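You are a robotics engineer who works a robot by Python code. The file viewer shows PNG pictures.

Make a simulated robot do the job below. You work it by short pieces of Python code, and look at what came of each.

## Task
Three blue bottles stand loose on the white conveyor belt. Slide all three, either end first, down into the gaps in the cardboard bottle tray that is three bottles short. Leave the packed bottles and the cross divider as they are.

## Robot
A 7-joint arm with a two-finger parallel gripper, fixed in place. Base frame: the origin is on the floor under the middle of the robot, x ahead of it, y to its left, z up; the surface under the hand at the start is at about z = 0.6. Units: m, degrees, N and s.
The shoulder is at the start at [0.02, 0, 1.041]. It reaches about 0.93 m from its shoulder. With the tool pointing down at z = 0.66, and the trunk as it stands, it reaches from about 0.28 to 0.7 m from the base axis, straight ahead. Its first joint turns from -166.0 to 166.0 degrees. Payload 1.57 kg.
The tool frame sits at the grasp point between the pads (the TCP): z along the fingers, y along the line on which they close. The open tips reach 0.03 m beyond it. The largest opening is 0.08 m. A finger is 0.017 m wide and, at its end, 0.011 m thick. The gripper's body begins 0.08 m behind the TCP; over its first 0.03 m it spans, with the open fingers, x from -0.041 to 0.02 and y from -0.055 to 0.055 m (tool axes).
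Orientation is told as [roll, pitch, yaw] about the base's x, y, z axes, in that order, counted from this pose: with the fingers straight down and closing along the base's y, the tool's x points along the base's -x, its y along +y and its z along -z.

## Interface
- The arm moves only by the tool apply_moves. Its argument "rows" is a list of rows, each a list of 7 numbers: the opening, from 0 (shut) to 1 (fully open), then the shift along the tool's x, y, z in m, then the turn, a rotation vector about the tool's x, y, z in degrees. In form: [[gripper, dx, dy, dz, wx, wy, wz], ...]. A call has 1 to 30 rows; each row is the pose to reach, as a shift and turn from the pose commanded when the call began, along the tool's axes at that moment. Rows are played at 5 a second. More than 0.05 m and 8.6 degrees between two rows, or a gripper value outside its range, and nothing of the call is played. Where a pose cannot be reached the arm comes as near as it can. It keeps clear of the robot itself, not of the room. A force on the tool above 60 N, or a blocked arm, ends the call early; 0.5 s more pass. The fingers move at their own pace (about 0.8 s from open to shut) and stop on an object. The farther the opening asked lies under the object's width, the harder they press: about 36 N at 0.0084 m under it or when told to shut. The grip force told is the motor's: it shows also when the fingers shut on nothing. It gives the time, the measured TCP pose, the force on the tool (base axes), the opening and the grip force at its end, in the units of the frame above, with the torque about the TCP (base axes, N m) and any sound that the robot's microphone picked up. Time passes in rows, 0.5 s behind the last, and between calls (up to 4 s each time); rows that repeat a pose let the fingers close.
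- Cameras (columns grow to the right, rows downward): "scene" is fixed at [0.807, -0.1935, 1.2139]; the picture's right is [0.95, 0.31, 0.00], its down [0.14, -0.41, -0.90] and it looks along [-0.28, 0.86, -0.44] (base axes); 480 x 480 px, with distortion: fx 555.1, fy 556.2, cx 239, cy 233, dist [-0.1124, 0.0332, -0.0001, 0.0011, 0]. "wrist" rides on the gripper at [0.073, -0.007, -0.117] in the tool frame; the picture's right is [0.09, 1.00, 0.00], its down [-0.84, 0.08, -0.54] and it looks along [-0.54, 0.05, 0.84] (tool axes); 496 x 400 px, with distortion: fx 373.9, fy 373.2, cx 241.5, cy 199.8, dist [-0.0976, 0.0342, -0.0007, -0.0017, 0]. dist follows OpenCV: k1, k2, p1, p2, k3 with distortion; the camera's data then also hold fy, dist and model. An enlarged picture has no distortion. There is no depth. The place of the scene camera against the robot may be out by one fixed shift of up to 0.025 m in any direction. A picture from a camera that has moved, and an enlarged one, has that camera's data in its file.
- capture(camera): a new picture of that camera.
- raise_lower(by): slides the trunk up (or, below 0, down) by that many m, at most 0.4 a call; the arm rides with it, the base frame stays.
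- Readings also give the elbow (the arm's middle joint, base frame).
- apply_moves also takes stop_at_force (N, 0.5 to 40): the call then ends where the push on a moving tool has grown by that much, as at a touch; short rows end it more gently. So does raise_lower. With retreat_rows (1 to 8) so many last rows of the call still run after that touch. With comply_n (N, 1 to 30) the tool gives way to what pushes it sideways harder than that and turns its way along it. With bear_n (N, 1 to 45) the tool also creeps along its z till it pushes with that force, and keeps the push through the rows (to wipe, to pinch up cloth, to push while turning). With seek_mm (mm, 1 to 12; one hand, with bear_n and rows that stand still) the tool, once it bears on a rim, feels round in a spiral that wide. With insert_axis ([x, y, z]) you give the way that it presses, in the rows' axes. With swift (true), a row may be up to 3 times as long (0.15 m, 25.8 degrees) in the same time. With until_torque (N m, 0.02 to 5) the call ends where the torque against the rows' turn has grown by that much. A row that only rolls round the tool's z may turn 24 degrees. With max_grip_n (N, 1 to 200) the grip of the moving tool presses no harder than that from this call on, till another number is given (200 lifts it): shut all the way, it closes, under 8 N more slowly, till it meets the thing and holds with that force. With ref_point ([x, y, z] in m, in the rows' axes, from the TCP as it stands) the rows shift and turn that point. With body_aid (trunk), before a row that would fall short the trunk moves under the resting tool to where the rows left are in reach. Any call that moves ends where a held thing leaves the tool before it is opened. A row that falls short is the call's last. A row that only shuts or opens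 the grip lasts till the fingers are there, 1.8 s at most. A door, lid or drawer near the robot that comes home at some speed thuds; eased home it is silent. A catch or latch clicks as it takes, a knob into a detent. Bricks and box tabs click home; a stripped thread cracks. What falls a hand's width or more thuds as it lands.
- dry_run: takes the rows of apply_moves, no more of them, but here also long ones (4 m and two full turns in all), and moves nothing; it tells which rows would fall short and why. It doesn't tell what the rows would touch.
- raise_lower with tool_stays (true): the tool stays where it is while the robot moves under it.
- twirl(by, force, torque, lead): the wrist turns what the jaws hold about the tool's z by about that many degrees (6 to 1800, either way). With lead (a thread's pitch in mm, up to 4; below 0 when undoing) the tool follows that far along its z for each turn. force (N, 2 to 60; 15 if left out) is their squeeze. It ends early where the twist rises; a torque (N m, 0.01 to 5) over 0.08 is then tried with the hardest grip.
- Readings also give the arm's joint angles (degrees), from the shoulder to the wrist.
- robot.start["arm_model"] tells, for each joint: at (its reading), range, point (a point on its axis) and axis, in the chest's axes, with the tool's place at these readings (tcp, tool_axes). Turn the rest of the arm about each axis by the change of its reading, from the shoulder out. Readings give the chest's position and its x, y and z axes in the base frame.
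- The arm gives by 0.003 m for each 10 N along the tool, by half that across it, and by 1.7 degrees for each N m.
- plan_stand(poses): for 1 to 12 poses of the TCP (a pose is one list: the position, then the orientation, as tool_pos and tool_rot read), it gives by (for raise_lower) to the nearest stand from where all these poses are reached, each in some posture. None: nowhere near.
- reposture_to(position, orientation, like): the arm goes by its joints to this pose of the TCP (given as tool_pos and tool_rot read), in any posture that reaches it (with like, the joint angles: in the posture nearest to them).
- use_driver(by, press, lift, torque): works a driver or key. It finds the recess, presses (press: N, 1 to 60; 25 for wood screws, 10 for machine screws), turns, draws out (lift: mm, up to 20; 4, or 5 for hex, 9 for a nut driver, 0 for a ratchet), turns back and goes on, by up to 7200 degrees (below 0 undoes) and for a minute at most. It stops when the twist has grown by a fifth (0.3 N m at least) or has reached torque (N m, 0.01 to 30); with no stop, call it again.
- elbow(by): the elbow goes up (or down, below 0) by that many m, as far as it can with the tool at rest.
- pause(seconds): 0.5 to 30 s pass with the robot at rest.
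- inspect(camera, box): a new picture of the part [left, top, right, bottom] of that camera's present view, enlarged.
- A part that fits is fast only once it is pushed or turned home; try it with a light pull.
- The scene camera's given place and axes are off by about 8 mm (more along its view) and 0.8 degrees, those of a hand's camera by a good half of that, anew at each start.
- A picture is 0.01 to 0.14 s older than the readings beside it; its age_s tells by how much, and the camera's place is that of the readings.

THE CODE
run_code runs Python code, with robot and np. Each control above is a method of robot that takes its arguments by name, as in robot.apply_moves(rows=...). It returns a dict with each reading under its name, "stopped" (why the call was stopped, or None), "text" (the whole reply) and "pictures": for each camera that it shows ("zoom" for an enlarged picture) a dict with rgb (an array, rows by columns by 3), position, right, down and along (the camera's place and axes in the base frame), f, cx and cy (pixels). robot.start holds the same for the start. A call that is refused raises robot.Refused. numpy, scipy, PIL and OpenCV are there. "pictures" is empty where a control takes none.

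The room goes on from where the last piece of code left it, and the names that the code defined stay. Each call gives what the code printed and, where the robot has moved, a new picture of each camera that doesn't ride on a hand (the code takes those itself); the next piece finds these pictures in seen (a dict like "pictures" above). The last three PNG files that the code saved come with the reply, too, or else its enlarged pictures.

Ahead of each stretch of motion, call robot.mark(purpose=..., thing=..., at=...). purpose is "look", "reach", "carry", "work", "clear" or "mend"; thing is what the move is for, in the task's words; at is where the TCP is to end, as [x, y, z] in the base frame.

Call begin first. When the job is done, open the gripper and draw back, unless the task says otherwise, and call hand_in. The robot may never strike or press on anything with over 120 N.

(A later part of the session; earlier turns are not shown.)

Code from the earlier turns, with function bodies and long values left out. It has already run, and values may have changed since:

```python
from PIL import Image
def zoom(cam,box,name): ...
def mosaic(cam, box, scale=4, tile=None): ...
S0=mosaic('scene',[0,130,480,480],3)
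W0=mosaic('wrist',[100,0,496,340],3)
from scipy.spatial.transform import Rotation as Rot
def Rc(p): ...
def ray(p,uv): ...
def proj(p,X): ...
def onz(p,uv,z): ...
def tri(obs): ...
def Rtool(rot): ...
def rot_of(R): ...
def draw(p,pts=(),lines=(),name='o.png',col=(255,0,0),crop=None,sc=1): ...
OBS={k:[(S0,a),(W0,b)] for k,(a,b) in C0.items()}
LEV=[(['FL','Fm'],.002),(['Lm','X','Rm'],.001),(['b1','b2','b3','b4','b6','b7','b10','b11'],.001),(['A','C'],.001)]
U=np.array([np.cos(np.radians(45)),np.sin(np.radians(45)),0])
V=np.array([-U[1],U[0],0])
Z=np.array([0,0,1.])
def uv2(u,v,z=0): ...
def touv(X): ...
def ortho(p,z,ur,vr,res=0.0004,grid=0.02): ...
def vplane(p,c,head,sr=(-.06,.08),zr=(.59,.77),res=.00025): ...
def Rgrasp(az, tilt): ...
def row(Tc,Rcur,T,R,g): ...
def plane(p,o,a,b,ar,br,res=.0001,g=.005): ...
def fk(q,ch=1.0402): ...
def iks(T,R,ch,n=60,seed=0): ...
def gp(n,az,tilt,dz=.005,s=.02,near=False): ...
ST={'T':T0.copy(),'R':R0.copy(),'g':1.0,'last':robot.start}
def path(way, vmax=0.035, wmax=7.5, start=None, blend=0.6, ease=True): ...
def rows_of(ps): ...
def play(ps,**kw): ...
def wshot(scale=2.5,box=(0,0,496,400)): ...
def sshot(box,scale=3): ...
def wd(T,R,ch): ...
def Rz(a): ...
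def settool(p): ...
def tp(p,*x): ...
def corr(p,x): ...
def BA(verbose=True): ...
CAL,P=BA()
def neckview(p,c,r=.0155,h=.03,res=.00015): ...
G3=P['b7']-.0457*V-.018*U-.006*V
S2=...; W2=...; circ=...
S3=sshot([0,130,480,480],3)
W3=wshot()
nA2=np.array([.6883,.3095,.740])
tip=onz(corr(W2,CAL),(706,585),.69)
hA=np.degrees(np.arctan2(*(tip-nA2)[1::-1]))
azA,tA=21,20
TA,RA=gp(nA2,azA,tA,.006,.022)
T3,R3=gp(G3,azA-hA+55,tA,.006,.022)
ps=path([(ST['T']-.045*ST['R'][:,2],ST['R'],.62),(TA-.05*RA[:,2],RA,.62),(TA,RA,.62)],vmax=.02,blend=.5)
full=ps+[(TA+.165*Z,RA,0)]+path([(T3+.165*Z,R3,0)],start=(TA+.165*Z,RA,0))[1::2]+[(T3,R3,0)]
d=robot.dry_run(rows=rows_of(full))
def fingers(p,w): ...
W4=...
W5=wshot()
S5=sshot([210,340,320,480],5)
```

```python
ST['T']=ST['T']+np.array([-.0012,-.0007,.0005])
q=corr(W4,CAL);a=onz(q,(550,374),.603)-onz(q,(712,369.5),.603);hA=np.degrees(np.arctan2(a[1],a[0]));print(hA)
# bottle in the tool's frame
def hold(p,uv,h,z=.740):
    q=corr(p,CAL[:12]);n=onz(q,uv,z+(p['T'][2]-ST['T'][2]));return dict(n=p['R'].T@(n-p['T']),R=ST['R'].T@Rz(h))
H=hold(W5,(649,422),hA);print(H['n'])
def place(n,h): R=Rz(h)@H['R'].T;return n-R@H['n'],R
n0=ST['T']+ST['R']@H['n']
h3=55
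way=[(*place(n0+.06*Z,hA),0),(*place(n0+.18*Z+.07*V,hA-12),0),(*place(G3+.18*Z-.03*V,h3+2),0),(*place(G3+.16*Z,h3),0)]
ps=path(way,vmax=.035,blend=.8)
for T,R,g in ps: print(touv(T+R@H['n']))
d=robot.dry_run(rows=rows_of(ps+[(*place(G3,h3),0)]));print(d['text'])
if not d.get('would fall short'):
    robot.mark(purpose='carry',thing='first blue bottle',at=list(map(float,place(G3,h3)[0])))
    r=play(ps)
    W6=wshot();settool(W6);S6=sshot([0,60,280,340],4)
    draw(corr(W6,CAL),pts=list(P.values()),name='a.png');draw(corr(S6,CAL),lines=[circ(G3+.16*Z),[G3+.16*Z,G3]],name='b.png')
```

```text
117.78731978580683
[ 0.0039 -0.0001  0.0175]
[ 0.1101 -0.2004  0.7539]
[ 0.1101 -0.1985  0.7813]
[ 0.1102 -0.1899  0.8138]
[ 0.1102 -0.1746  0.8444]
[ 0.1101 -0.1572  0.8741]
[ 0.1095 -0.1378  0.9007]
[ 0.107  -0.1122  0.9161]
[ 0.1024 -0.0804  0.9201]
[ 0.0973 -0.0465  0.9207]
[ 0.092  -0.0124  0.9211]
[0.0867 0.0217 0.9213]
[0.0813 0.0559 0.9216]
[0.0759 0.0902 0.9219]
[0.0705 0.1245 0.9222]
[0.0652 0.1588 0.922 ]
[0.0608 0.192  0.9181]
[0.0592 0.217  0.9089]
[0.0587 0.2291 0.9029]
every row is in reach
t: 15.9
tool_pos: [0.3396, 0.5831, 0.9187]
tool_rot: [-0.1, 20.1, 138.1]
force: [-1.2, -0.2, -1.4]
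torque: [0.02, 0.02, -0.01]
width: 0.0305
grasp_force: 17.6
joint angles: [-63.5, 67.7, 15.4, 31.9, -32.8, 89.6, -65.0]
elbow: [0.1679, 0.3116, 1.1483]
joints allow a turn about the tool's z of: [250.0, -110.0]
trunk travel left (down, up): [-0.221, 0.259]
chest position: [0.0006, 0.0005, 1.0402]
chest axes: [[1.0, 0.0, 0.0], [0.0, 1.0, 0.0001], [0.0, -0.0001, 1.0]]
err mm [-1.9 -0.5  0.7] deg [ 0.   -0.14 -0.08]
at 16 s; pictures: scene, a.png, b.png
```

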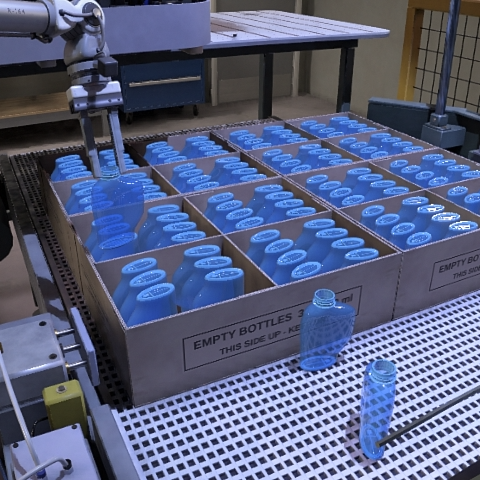

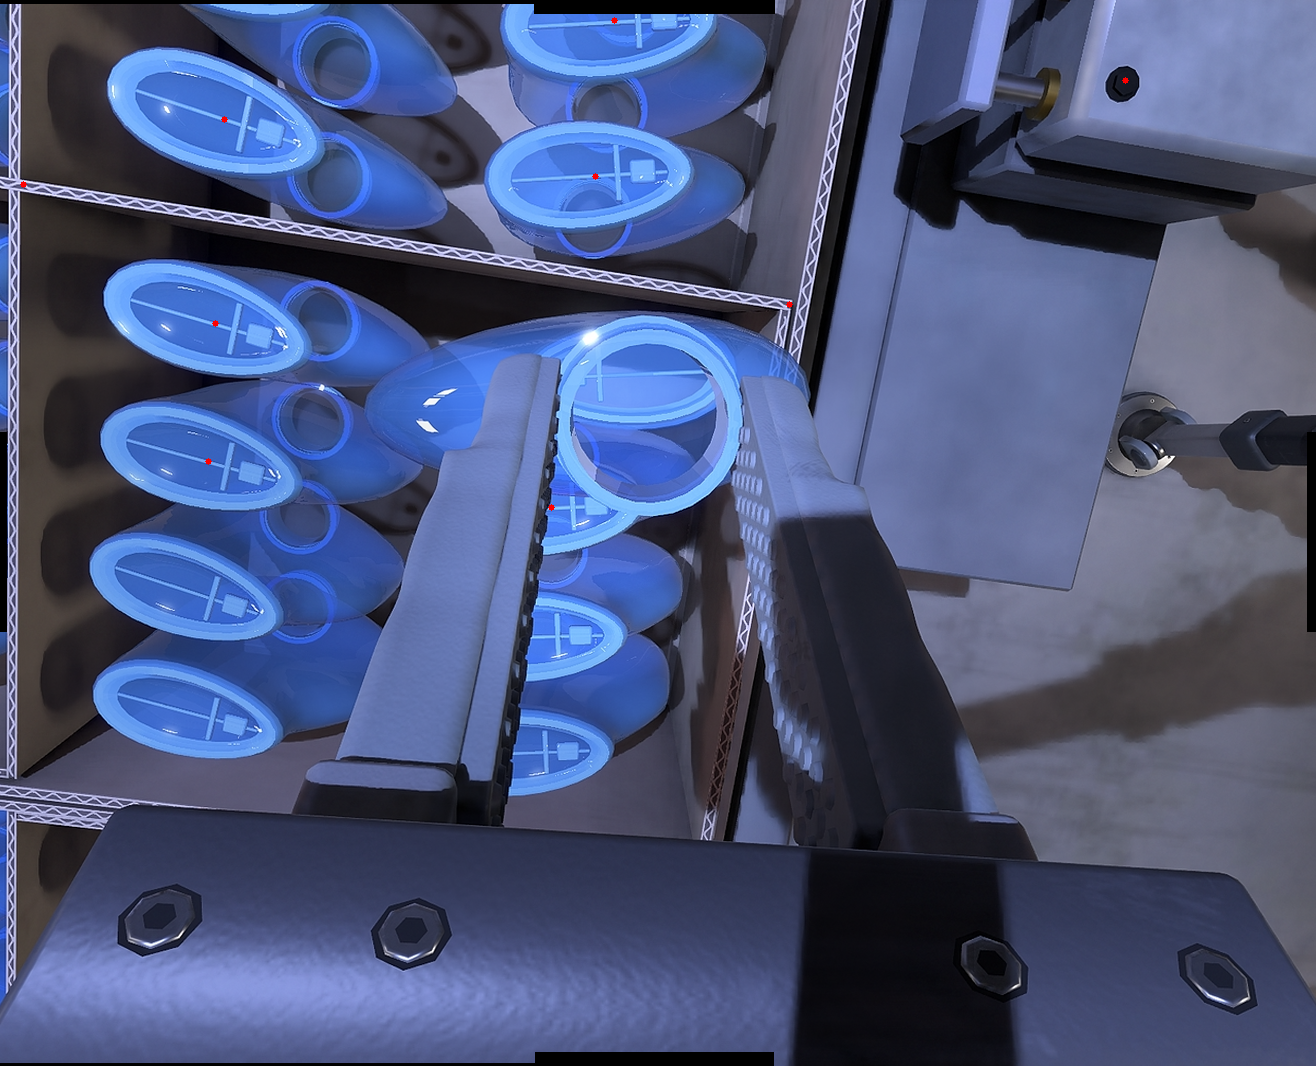

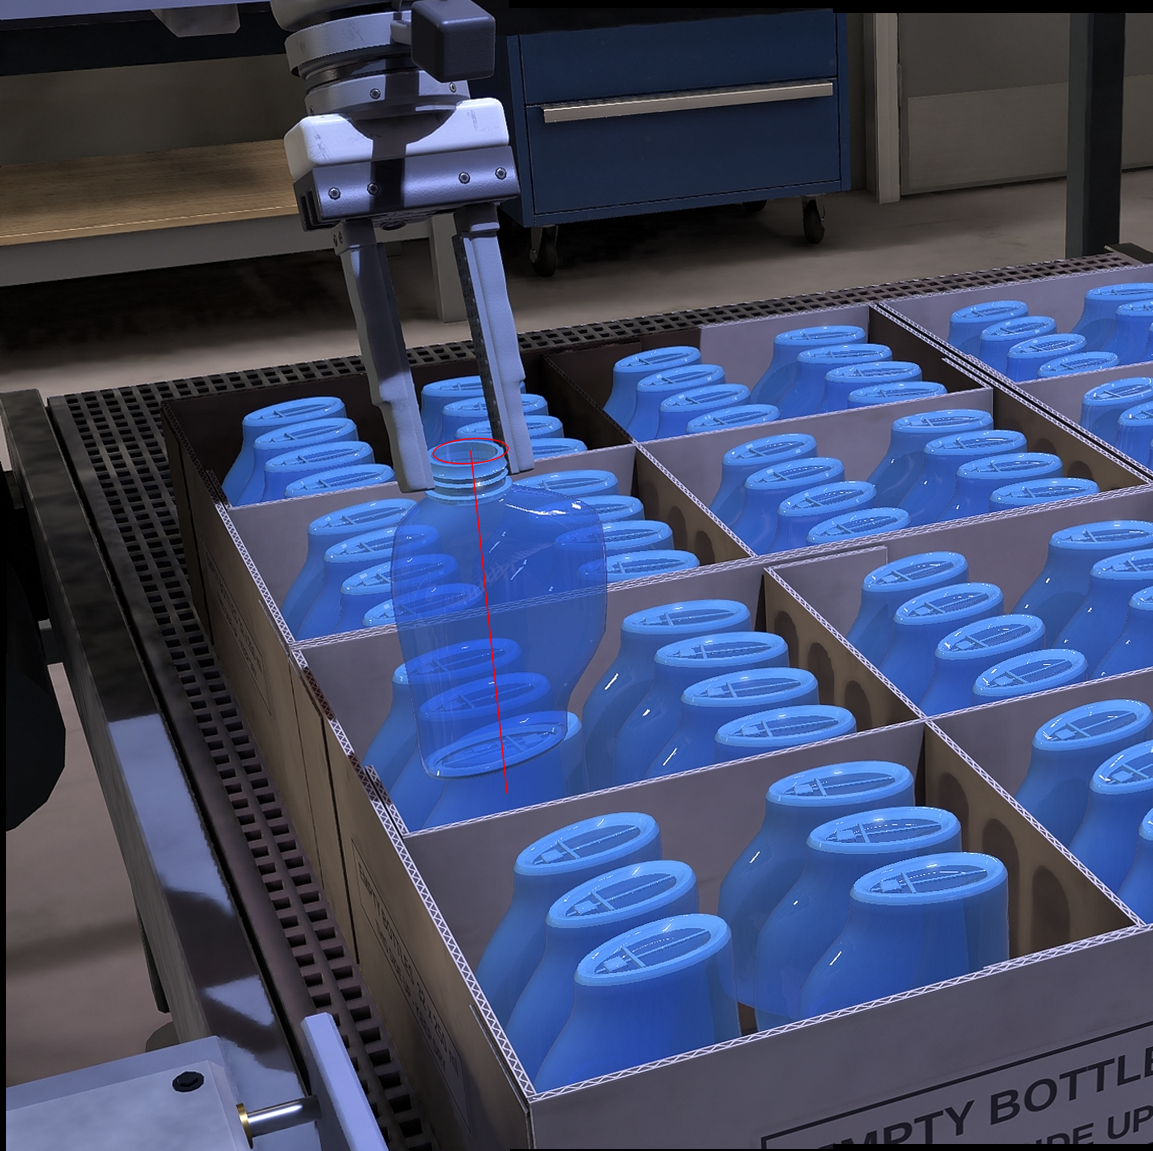

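```python
W6['id']=2;W2['id']=3;NV=4
for k,uv in dict(X=(14,184),b6=(215,111),b3=(588,175),b10=(206,319),b11=(200,456),sc2=(1122,84)).items():OBS[k].append((W6,uv))
OBS['A2']=[(S2,(204,511)),(W2,(1078,695))];LEV[3]=(['A','C','A2'],.0007)
import inspect as _i
CAL,P=BA()
for k in P: print(k,touv(P[k]))
def ell(n,h,a0=-.0385,a1=.0615,b=.0205,dz=-.05):
    t=np.linspace(0,2*np.pi,80);return n+(Rz(h)@np.array([(a0+a1)/2+(a1-a0)/2*np.cos(t),b*np.sin(t),dz+0*t])).T
def base(n,h,dz): return ell(n,h,-.033,.033,.0168,dz)
L=[]
for k,h in dict(b3=238,b2=238,b7=238,b6=218,b10=218,b11=218).items(): L+=[ell(P[k],h,dz=-.09),base(P[k],h,-.001)]
nh=tp(W6,*H['n']);print(touv(nh),touv(G3))
L+=[ell(nh,55),base(nh,55,-.139),circ(nh,.0155),ell(nh-.16*Z,55)]
draw(corr(W6,CAL),lines=L,name='a.png',crop=(0,0,900,700),sc=1.6)
Image.fromarray(ortho(W6,.748,(-.02,.26),(.12,.34),.00025,.01)).save('b.png')
```

```text
cost 27.365600464385537 scene [ 0.0138 -0.01    0.0108] [-0.9425  0.3046 -0.29  ] wrist [-0.0029  0.0035 -0.0056] [-0.2108  0.5903 -0.1297]
FL [0.4729 0.3742 0.7486] [0.0007 0.0007 0.0011] [[0.5, 0.6], [0.1, -0.6]]
Fm [0.6465 0.5538 0.747 ] [0.001  0.001  0.0014] [[0.1, -1.1], [-0.5, -0.1]]
Lm [0.3335 0.5235 0.7479] [0.0007 0.0009 0.0014] [[1.7, -0.5], [-0.5, -0.7]]
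X [0.5048 0.6949 0.7478] [0.001  0.001  0.0013] [[0.0, 0.6], [1.6, -1.2], [-0.0, -1.2]]
Rm [0.6792 0.8683 0.7478] [0.0018 0.0019 0.0016] [[0.6, -1.3], [-0.3, -0.8]]
A [0.6877 0.3997 0.7395] [0.0007 0.0006 0.0013] [[1.7, 0.6], [-0.2, 3.7], [-0.7, 1.1]]
C [0.7194 0.564  0.7399] [0.0011 0.0012 0.0014] [[-0.3, 2.4], [0.8, 0.3]]
bolt [0.4188 0.2827 0.7009] [0.0008 0.0008 0.0012] [[-0.2, 0.0], [0.1, 0.1]]
b1 [0.4658 0.4844 0.742 ] [0.0007 0.0007 0.0012] [[-0.5, 0.2], [0.2, 0.4]]
b2 [0.4357 0.5177 0.742 ] [0.0007 0.0008 0.0012] [[0.1, -0.1], [-0.1, -0.1]]
b3 [0.4031 0.5505 0.7414] [0.0006 0.0007 0.0012] [[0.1, -0.4], [0.6, 0.1], [0.5, -0.4]]
b4 [0.5507 0.569  0.7421] [0.0009 0.0009 0.0013] [[-0.7, 0.7], [0.4, 0.6]]
b6 [0.4858 0.633  0.7425] [0.0009 0.0009 0.0014] [[0.3, 0.4], [-0.8, 2.6], [0.3, 1.6]]
b7 [0.3259 0.6277 0.7424] [0.0008 0.0011 0.0015] [[0.3, 0.6], [0.1, -0.2]]
b10 [0.441  0.6778 0.7418] [0.0008 0.001  0.0014] [[-0.1, -0.1], [-0.1, 1.8], [0.5, 0.6]]
b11 [0.4087 0.7101 0.742 ] [0.0009 0.0011 0.0015] [[-1.1, 0.7], [-0.5, 2.0], [-0.0, 1.4]]
sc1 [0.3813 0.3217 0.7156] [0.0008 0.0007 0.0012] [[-0.2, 0.0], [0.1, 0.1]]
sc2 [0.3214 0.3821 0.7164] [0.0009 0.0007 0.0012] [[0.5, -0.5], [-0.1, -3.4], [-0.8, -1.7]]
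Abase [0.6877 0.3998 0.6011] [0.0009 0.0008 0.0019] [[-2.5, -0.6], [0.4, -1.9], [1.8, -2.4]]
flap [0.5966 0.5045 0.7471] [0.0006 0.0007 0.0012] [[-1.2, 0.1], [-0.4, -0.1]]
A2 [0.6883 0.3092 0.7393] [0.0006 0.0008 0.0012] [[0.2, -0.2], [0.0, 0.2]]
[[2.0, -2.3], [-4.2, -0.1], [-2.9, 0.4], [-0.5, -4.8]]
[[0.3, -0.0], [0.1, 1.6], [0.2, -3.5], [-1.2, -7.4], [1.5, 2.1], [-3.2, -1.3]]
FL [ 0.0029 -0.0022  0.7486]
Fm [0.2527 0.002  0.747 ]
Lm [0.0099 0.2019 0.7479]
X [0.2523 0.202  0.7478]
Rm [0.4981 0.2013 0.7478]
A [ 0.1728 -0.1361  0.7395]
C [ 0.3114 -0.0424  0.7399]
bolt [-0.1    -0.0287  0.7009]
b1 [0.0758 0.0807 0.742 ]
b2 [0.0781 0.1256 0.742 ]
b3 [0.0782 0.1718 0.7414]
b4 [0.1956 0.0805 0.7421]
b6 [0.195  0.1716 0.7425]
b7 [0.0782 0.2809 0.7424]
b10 [0.1951 0.235  0.7418]
b11 [0.195  0.2807 0.742 ]
sc1 [-0.0991  0.0254  0.7156]
sc2 [-0.0987  0.1105  0.7164]
Abase [ 0.1729 -0.136   0.6011]
flap [0.1825 0.0024 0.7471]
A2 [ 0.1092 -0.2005  0.7393]
[0.0583 0.2307 0.9034] [0.0587 0.2291 0.7429]
at 16 s; pictures: a.png, b.png
```

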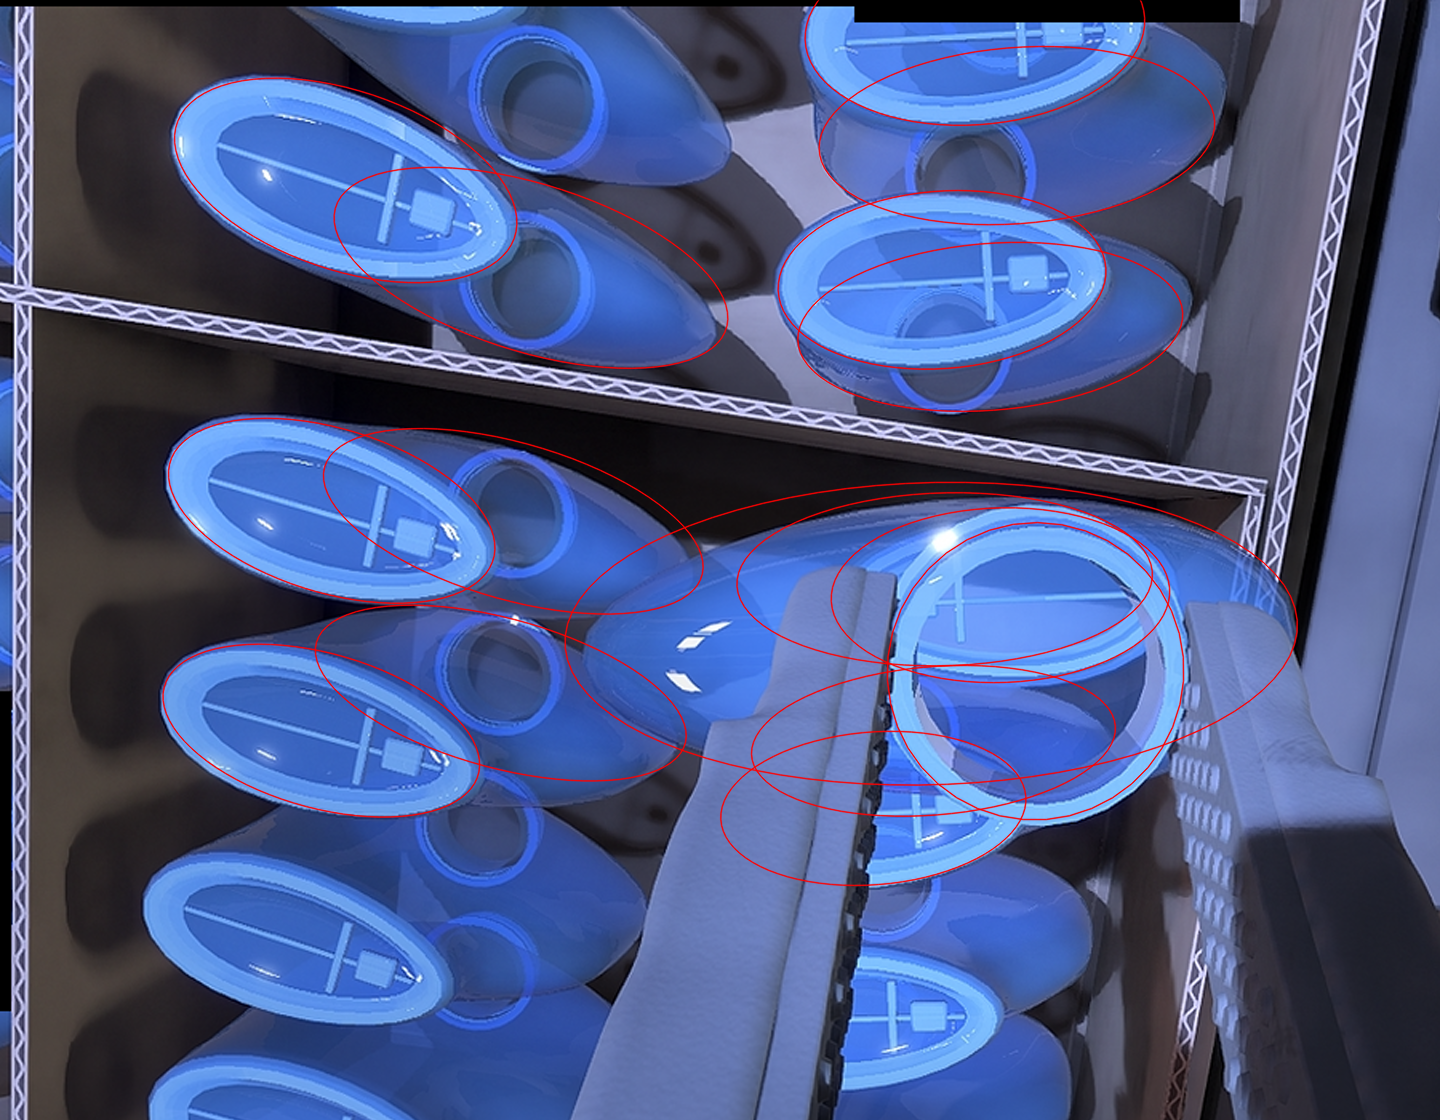

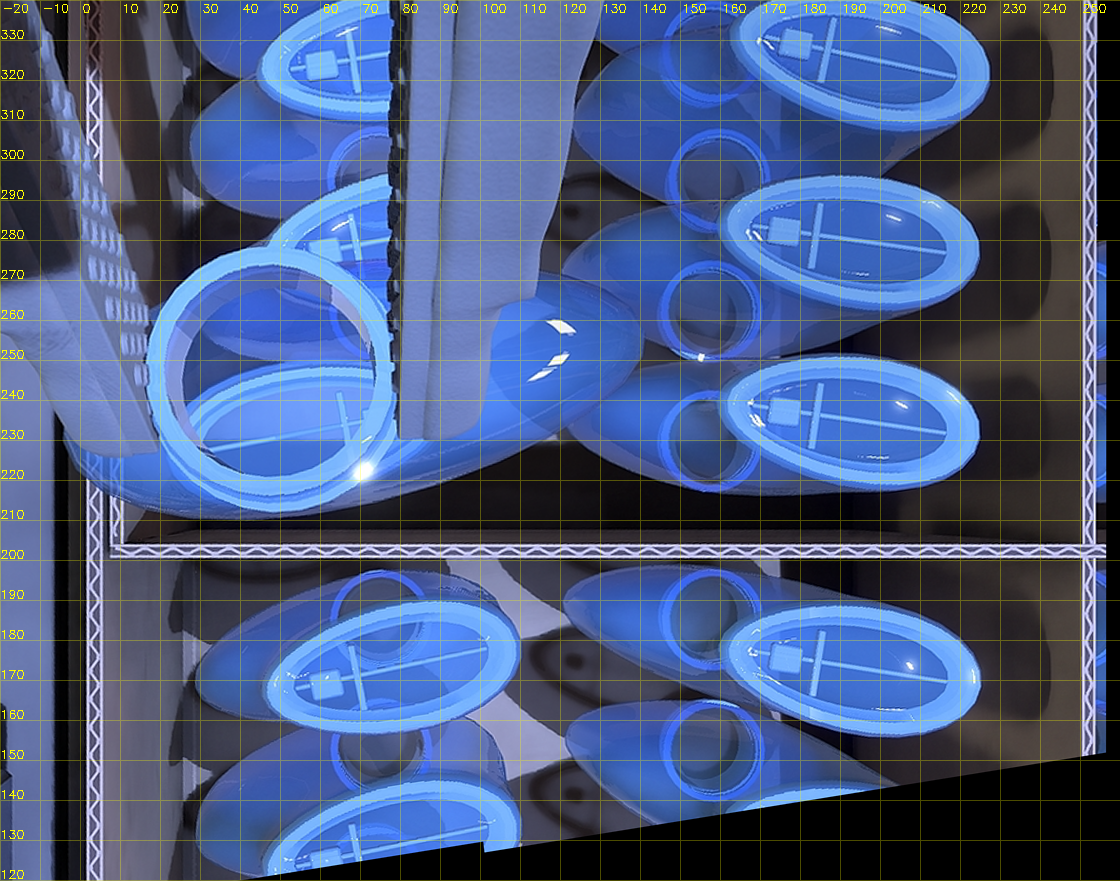

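```python
q=corr(W6,CAL);zt=q['position'][2]-corr(W6,CAL[:12])['position'][2]+nh[2]
top=onz(q,(649,422),zt);bot=onz(q,(628,375),zt-.137);print(touv(top),touv(bot))
sh=uv2(.058,.2297)-(top+bot)/2;sh[2]=0;print(sh)
Tc,Rn=ST['T'].copy(),ST['R'].copy()
Te=Tc+sh;Te[2]=.7582
robot.mark(purpose='carry',thing='first blue bottle',at=list(map(float,Te)))
r=play(path([(Tc+sh-.02*Z,Rn,0),(Te+.009*Z,Rn,0)],vmax=.018))
if not r['stopped']:
    r=play([(Te+z*Z,Rn,0) for z in(.006,.003,.001,-.001)],stop_at_force=3)
W7=wshot();settool(W7);S7=sshot([40,160,260,340],4)
draw(corr(W7,CAL),pts=list(P.values()),name='a.png');draw(corr(S7,CAL),pts=list(P.values()),name='b.png')
```

```text
[0.058  0.2308 0.9033] [0.0574 0.2313 0.7663]
[ 0.0012 -0.0008  0.    ]
t: 18.4
tool_pos: [0.3414, 0.5821, 0.7665]
tool_rot: [-0.1, 20.1, 138.2]
force: [1.0, 0.8, -1.3]
torque: [0.01, 0.02, -0.01]
width: 0.0305
grasp_force: 17.6
joint angles: [-63.4, 79.1, 13.8, 34.2, -33.6, 76.6, -60.6]
elbow: [0.1755, 0.3258, 1.078]
joints allow a turn about the tool's z of: [240.0, -110.0]
trunk travel left (down, up): [-0.221, 0.259]
chest position: [0.0006, 0.0005, 1.0402]
chest axes: [[1.0, 0.0, 0.0], [0.0, 1.0, 0.0], [0.0, 0.0, 1.0]]
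err mm [-1.3 -0.8 -0.7] deg [ 0.   -0.14  0.02]
t: 19.8
tool_pos: [0.3434, 0.582, 0.7598]
tool_rot: [-0.1, 20.1, 138.1]
force: [-0.1, -0.3, -0.3]
torque: [0.02, -0.01, 0.03]
width: 0.0305
grasp_force: 18.1
joint angles: [-63.4, 80.2, 13.7, 33.2, -33.6, 76.5, -60.8]
elbow: [0.1744, 0.3268, 1.0708]
joints allow a turn about the tool's z of: [240.0, -110.0]
trunk travel left (down, up): [-0.221, 0.259]
chest position: [0.0006, 0.0005, 1.0402]
chest axes: [[1.0, 0.0, 0.0], [0.0, 1.0, 0.0], [0.0, 0.0, 1.0]]
stopped in row 4: the force on the tool changed by as much as was asked; the commanded pose now lies on the row's line, as far along as the tool got
err mm [ 0.7 -0.9  2.6] deg [ 0.   -0.14 -0.08]
at 20 s; pictures: scene, a.png, b.png
```

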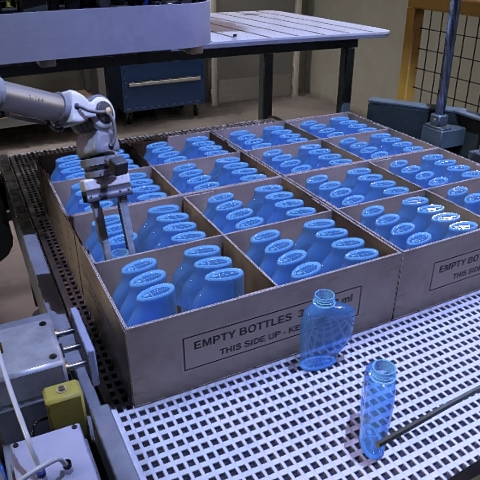

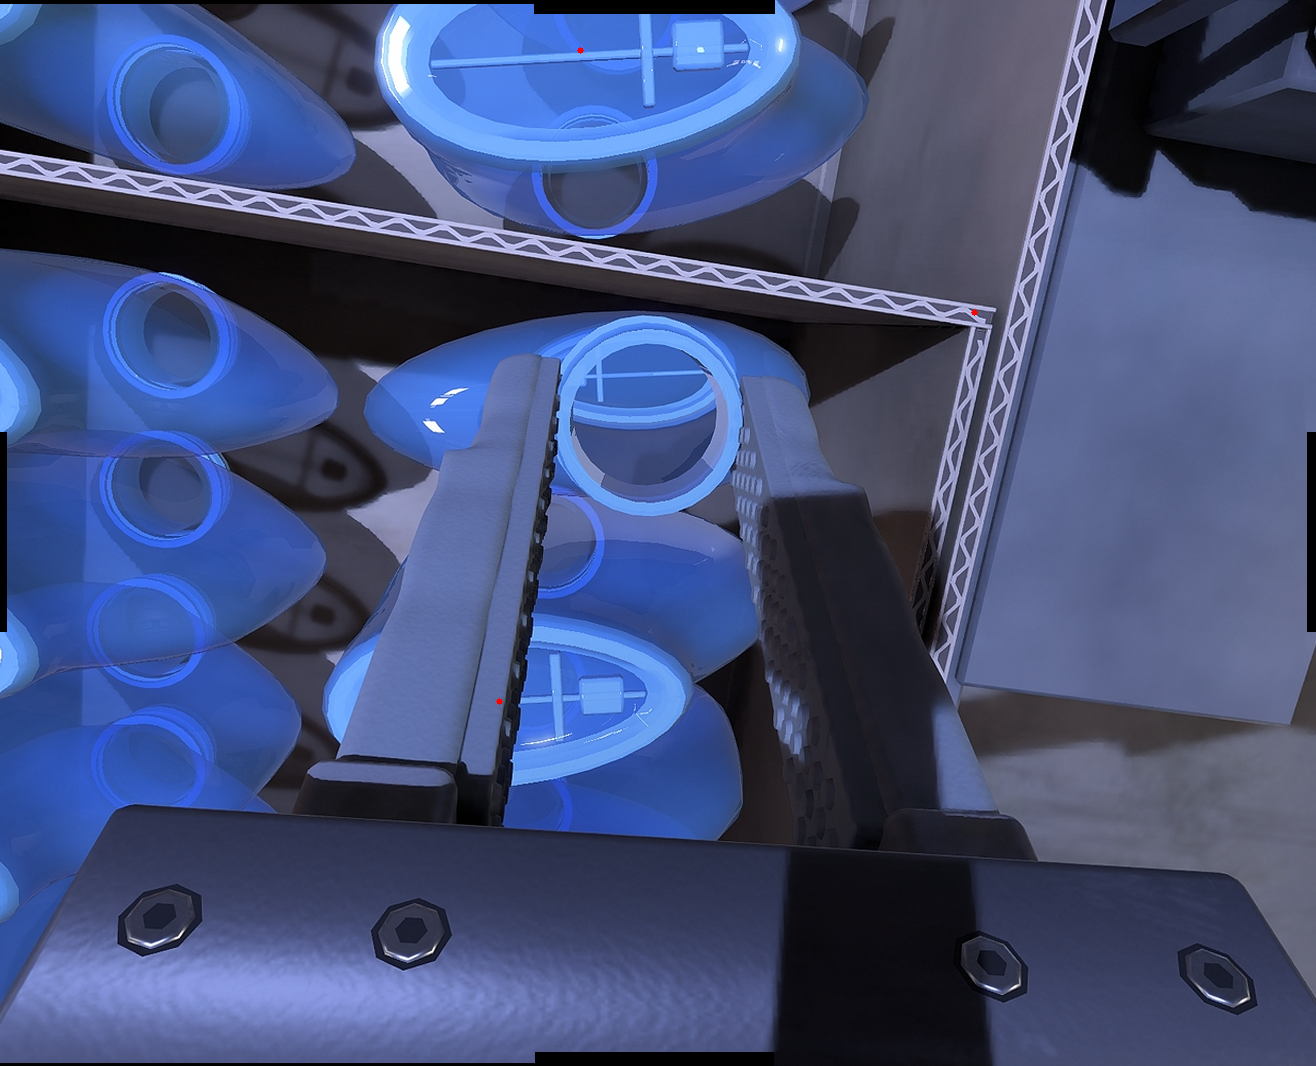

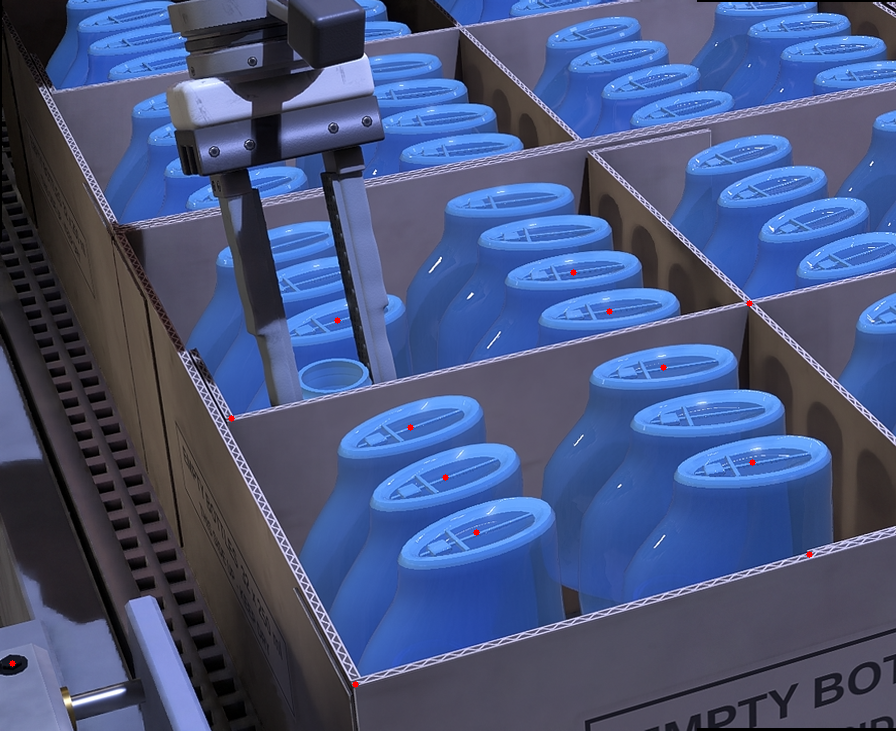

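```python
ST['T']=np.r_[Te[:2],.7588];ST['R']=Rn
W7['id']=4;NV=5
OBS['b3'].append((W7,(587,53)))
CAL,P=BA(False)
nC=onz(corr(S0,CAL),(1006,500),.7395);nC2=onz(corr(W0,CAL),(626,904),.7395);nB=onz(corr(S0,CAL),(1190,721),.7395);print(nC,nC2,nB,touv(nC),touv(nB),P['A'],P['A2'])
for ch in(.90,.92,.94):
    print(ch,'C',[(t,float(wd(*gp(nC,50,t,.004,.022),ch))) for t in(56,58,60,62,64)],'B',[(t,float(wd(*gp(nB,25,t,.003,.022),ch))) for t in(60,62,64,66,68)])
SC=sshot([285,275,365,380],6);SB=sshot([340,350,420,470],6)
Image.fromarray(np.hstack([ortho(SC,.6025,(.26,.36),(-.09,.01),.00016,.01),ortho(SB,.6025,(.235,.335),(-.27,-.17),.00016,.01)[:625],ortho(W0,.6025,(.235,.335),(-.27,-.17),.00016,.01)[:625]])).save('a.png')
```

```text
cost 28.117766342851958 scene [ 0.0153 -0.0099  0.011 ] [-0.9389  0.1883 -0.2882] wrist [-0.0031  0.0035 -0.0056] [-0.2144  0.6347 -0.2065]
[0.7187 0.5669 0.7395] [0.7207 0.5641 0.7395] [0.8254 0.4196 0.7395] [ 0.313  -0.0398  0.7395] [ 0.2843 -0.2194  0.7395] [0.6877 0.3998 0.7394] [0.6884 0.3093 0.7394]
0.9 C [(56, 0.7), (58, 0.695), (60, 0.691), (62, 0.688), (64, 0.685)] B [(60, 0.695), (62, 0.691), (64, 0.688), (66, 0.685), (68, 0.682)]
0.92 C [(56, 0.701), (58, 0.697), (60, 0.693), (62, 0.69), (64, 0.687)] B [(60, 0.696), (62, 0.693), (64, 0.69), (66, 0.687), (68, 0.685)]
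0.94 C [(56, 0.702), (58, 0.698), (60, 0.695), (62, 0.692), (64, 0.689)] B [(60, 0.698), (62, 0.695), (64, 0.692), (66, 0.69), (68, 0.688)]
at 20 s; pictures: a.png
```

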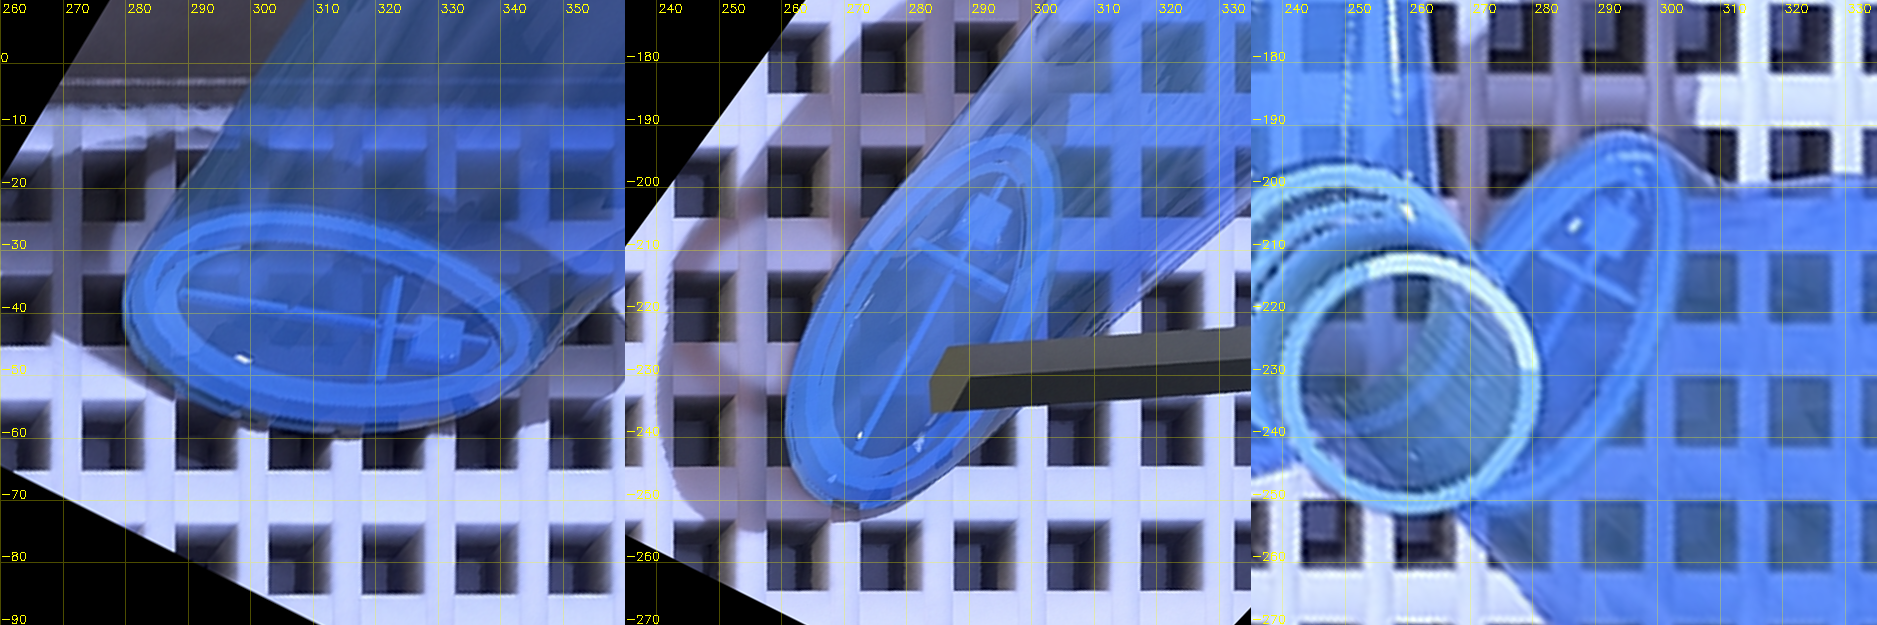

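```python
nC=uv2(.3128,-.0413,.7395);nB=uv2(.2838,-.220,.7395);hC=35.5;hB=106.5
G2=uv2(.169,.035,.7428);G1=uv2(.057,.027,.7428)
DZ=.14*Z
azC,tC=49,60
TC,RC=gp(nC,azC,tC,.0035,.022);preC=TC-.06*RC[:,2]+.01*Z
T2,R2=gp(G2,45,tC,.0035,.022)
up=(ST['T']+.06*Z,ST['R'],.55)
def sim(ps,q0,ch):
    q=np.array(q0,float);out=[]
    for T,R,g in ps:
        for it in range(30):
            t,r,_=fk(q,ch);e=np.r_[T-t,Rot.from_matrix(R@r.T).as_rotvec()*.3]
            J=np.zeros((6,7))
            for j in range(7):
                d=q.copy();d[j]+=.01;t2,r2,_=fk(d,ch);J[:,j]=np.r_[t2-t,Rot.from_matrix(r2@r.T).as_rotvec()*.3]/np.radians(.01)
            dq=np.degrees(J.T@np.linalg.solve(J@J.T+1e-4*np.eye(6),e));q+=dq*min(1,3/np.abs(dq).max())
        out.append(q.copy())
    return np.array(out)
for mid in(None,(.48,.56,.91,-10,52),(.48,.56,.91,-10,58)):
    way=[up]+([] if mid is None else [(np.array(mid[:3]),Rgrasp(*mid[3:]),.55)])+[(preC+DZ,RC,.52)]
    ps=path(way,start=(ST['T'],ST['R'],.55),blend=.7)
    rest=[(TC+DZ,RC,.5),(TC+DZ+.06*Z,RC,0),(TC+DZ+.18*Z-.04*U,RC,0),((TC+T2)/2+DZ+.18*Z,RC,0),(T2+DZ+.17*Z,R2,0),(T2+DZ+.08*Z,R2,0),(T2+DZ,R2,0)]
    print(mid,len(ps),max(wd(T,R,1.04) for T,R,g in ps+rest),robot.dry_run(rows=rows_of(ps+rest))['text'])
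    print(np.round(sim(ps+rest,ST['last']['joint angles'],1.0402))[::2])
```

```text
None 17 0.691 every row is in reach
[[ -63.   79.   14.   34.  -33.   77.  -61.]
 [ -62.   73.   14.   38.  -34.   77.  -64.]
 [ -60.   66.   12.   50.  -41.   66.  -70.]
 [ -57.   61.    9.   60.  -48.   53.  -77.]
 [ -53.   57.    7.   67.  -57.   39.  -82.]
 [ -50.   55.    3.   71.  -66.   25.  -86.]
 [ -47.   55.   -2.   72.  -76.    9.  -88.]
 [ -48.   59.  -17.   67.  -75.  -12.  -92.]
 [ -44.   62.  -18.   61.  -78.  -20.  -96.]
 [ -45.   74.  -32.   34. -101.  -26.  -56.]
 [ -54.   49.  -31.   64. -100.  -25.  -66.]
 [ -68.   47.  -38.   91.  -46.  -23. -114.]]
(0.48, 0.56, 0.91, -10, 52) 18 0.691 every row is in reach
[[ -63.   79.   14.   34.  -33.   77.  -61.]
 [ -63.   74.   13.   36.  -35.   80.  -64.]
 [ -64.   71.    9.   40.  -42.   76.  -70.]
 [ -64.   67.    4.   47.  -50.   70.  -74.]
 [ -64.   63.   -1.   55.  -59.   60.  -76.]
 [ -60.   57.   -3.   67.  -69.   41.  -77.]
 [ -56.   55.   -8.   72.  -81.   22.  -74.]
 [ -44.   55.   -2.   71. -119.    8.  -54.]
 [ -26.   61.   21.   63. -141.    1.  -59.]
 [ -34.   77.    6.   33. -142.  -14.  -49.]
 [ -36.   54.   -1.   49. -143.  -21.  -41.]
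 [ -38.   34.    7.   88. -140.    2.  -44.]
 [ -23.   54.   29.   91. -159.   24.  -41.]]
(0.48, 0.56, 0.91, -10, 58) 18 0.691 every row is in reach
[[ -63.   78.   14.   34.  -33.   77.  -61.]
 [ -63.   74.   13.   36.  -35.   80.  -63.]
 [ -65.   71.    8.   40.  -43.   77.  -68.]
 [ -66.   68.    3.   47.  -52.   71.  -71.]
 [ -67.   65.   -4.   55.  -62.   63.  -71.]
 [ -64.   58.   -7.   67.  -72.   43.  -70.]
 [ -59.   56.  -12.   73.  -86.   23.  -65.]
 [ -45.   55.   -3.   72. -127.   10.  -45.]
 [ -26.   61.   21.   64. -151.    2.  -49.]
 [ -33.   78.   11.   33. -152.  -13.  -44.]
 [ -33.   54.    5.   49. -152.  -20.  -36.]
 [ -39.   34.    6.   88. -149.    2.  -35.]
 [ -27.   52.   24.   91. -163.   23.  -34.]]
at 20 s; pictures: scene
```

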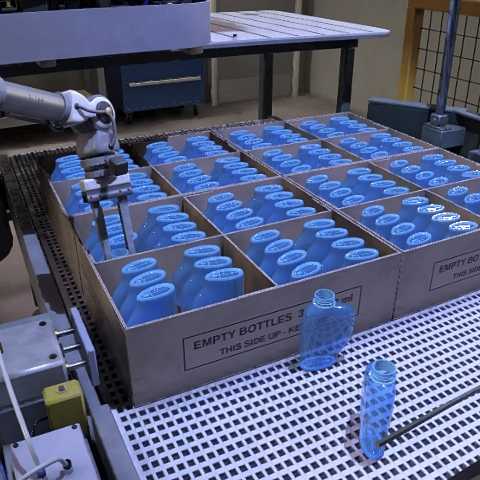

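```python
L3=lambda x:list(map(float,x))
robot.mark(purpose='clear',thing='first blue bottle',at=L3(ST['T']+.05*Z))
T,R=ST['T'].copy(),ST['R'].copy()
r=play([(T,R,.55)]+path([(T+.05*Z,R,.55)],start=(T,R,.55),vmax=.025))
robot.mark(purpose='reach',thing='blue bottle by the tray wall',at=L3(TC))
ps=path([(preC+DZ,RC,.53)])
d=robot.dry_run(rows=rows_of(ps+rest));print(d['text'])
if not d.get('would fall short') and not r['stopped']:
    r=play(ps)
    W8=wshot();settool(W8);S8=sshot([0,130,480,480],2.5)
    draw(corr(W8,CAL),pts=list(P.values()),lines=[circ(nC),circ(nB)],name='a.png');draw(corr(S8,CAL),lines=[circ(nC),circ(nB)],name='b.png')
```

```text
t: 21.4
tool_pos: [0.344, 0.5822, 0.8113]
tool_rot: [-0.2, 20.1, 138.2]
force: [-0.2, 0.8, 0.6]
torque: [0.0, -0.01, -0.01]
width: 0.0438
grasp_force: 0.1
joint angles: [-63.1, 74.7, 14.0, 35.9, -33.0, 79.1, -61.5]
elbow: [0.1733, 0.3215, 1.1054]
joints allow a turn about the tool's z of: [250.0, -110.0]
trunk travel left (down, up): [-0.221, 0.259]
chest position: [0.0006, 0.0005, 1.0402]
chest axes: [[1.0, 0.0, 0.0], [0.0, 1.0, 0.0], [0.0, 0.0, 1.0]]
err mm [ 1.3 -0.7  2.5] deg [ 0.07 -0.2   0.06]
every row is in reach
t: 24.8
tool_pos: [0.6739, 0.5122, 0.9277]
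tool_rot: [-0.2, 59.8, -131.1]
force: [0.0, 0.0, -0.2]
torque: [0.02, 0.06, -0.02]
width: 0.0438
grasp_force: 0.0
joint angles: [-44.2, 62.5, -19.8, 59.7, -78.8, -21.3, -93.3]
elbow: [0.2664, 0.2235, 1.1782]
joints allow a turn about the tool's z of: [270.0, -140.0]
trunk travel left (down, up): [-0.221, 0.259]
chest position: [0.0004, -0.0005, 1.0393]
chest axes: [[1.0, 0.0, -0.0001], [0.0, 1.0, -0.0001], [0.0001, 0.0001, 1.0]]
err mm [0.8 0.1 0.7] deg [-0.08  0.21  0.07]
at 25 s; pictures: scene, a.png, b.png
```

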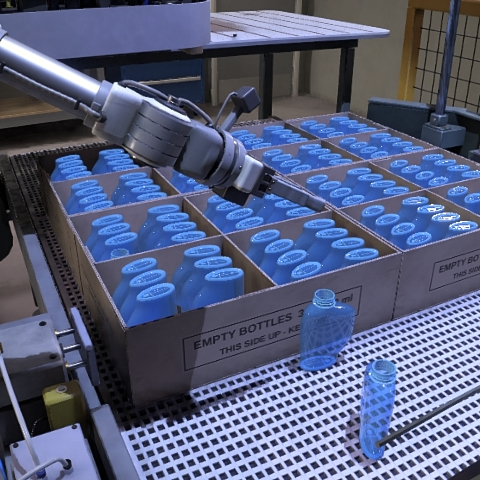

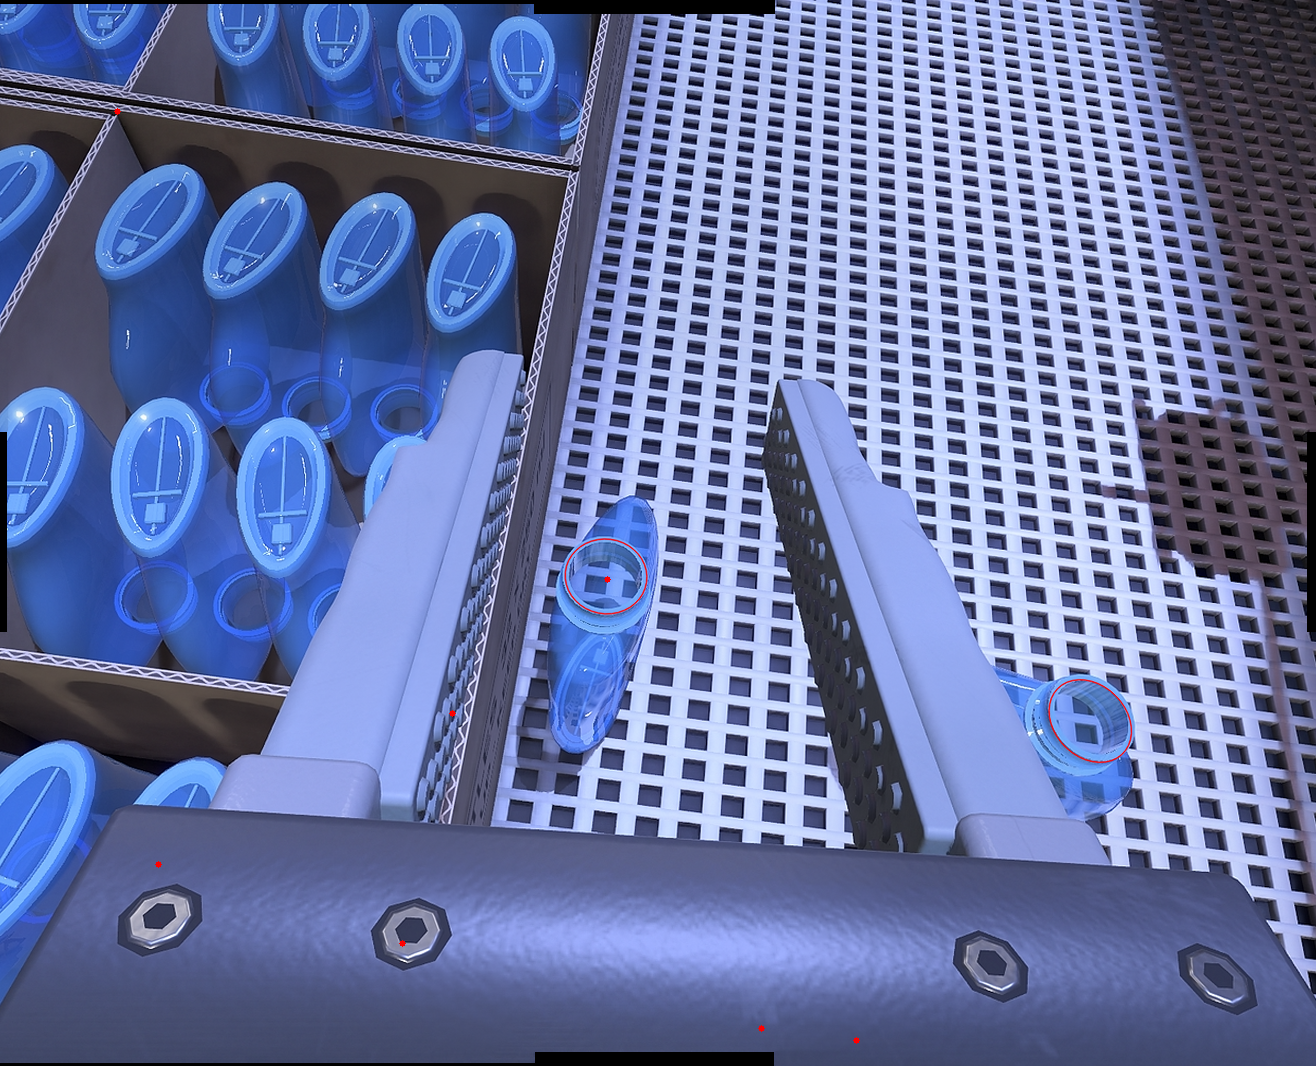

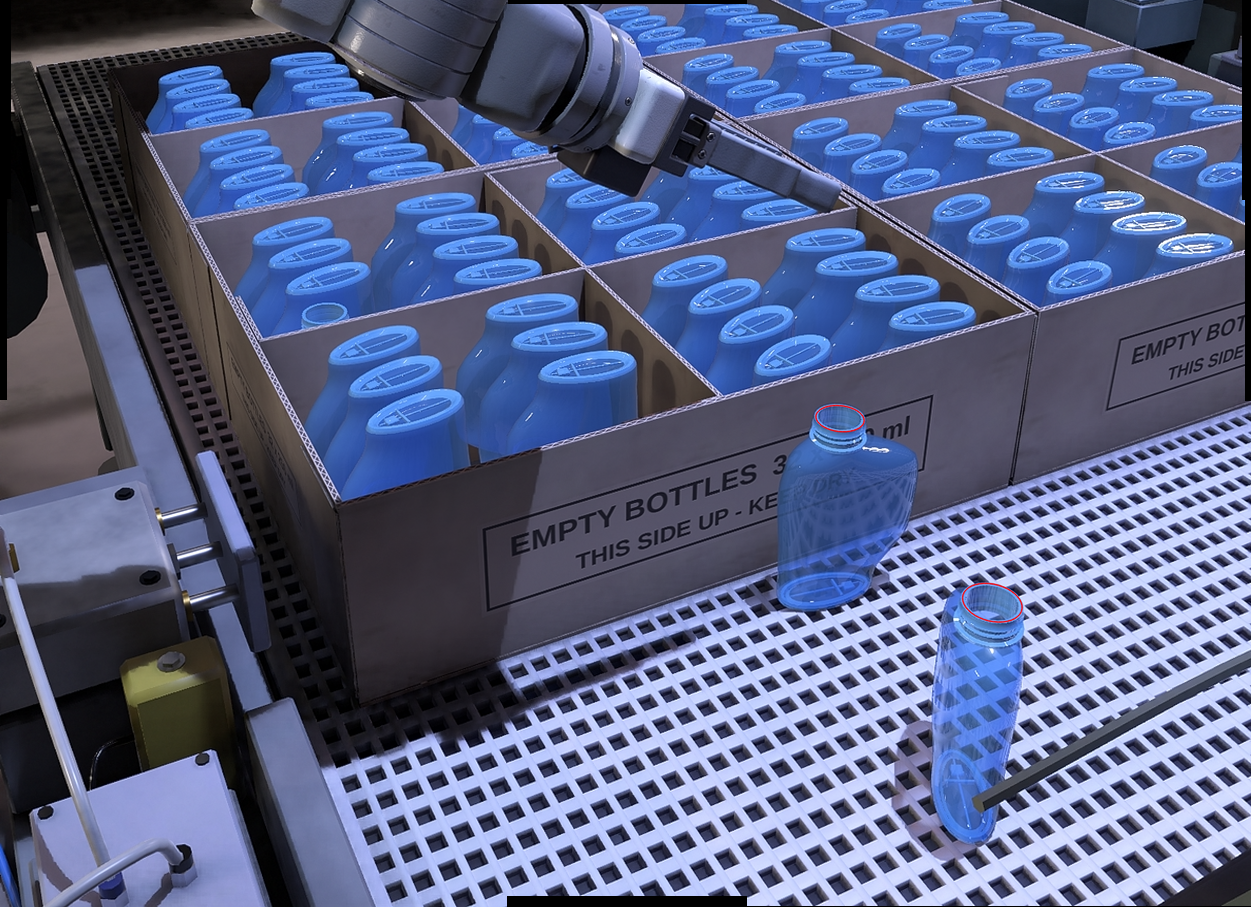

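```python
robot.mark(purpose='reach',thing='blue bottle by the tray wall',at=L3(TC))
r=robot.raise_lower(by=-.14);print(r['text']);ST['last']=r
ST['T']=ST['T']-DZ
print(np.array(r['tool_pos'])-ST['T'])
W9=wshot();settool(W9);S9=sshot([0,130,480,480],2.5);print(W9['T']-ST['T'])
wall=[[uv2(u,v,.7475) for u in(.0,.5)] for v in(-.004,-.0005)]
wall=[[uv2(u,v,.7475) for u in(.2,.5)] for v in(-.004,-.0005)]
draw(corr(W9,CAL),lines=[circ(nC),circ(nB)]+wall,name='a.png');draw(corr(S9,CAL),lines=[circ(nC),circ(nB)],name='b.png')
```

```text
t: 27.3
tool_pos: [0.6738, 0.5134, 0.7878]
tool_rot: [-0.3, 59.8, -131.2]
force: [-0.2, 0.6, -0.4]
torque: [0.01, 0.01, -0.03]
width: 0.0438
grasp_force: 0.2
joint angles: [-44.4, 62.6, -20.1, 59.8, -78.0, -21.4, -93.7]
elbow: [0.2651, 0.2278, 1.0374]
trunk travel left (down, up): [-0.081, 0.399]
chest position: [0.0005, -0.0004, 0.9024]
chest axes: [[1.0, 0.0, 0.0], [0.0, 1.0, 0.0], [0.0, 0.0, 1.0]]
[0.0007 0.0013 0.0008]
[0.0006 0.0003 0.    ]
at 27 s; pictures: scene, a.png, b.png
```

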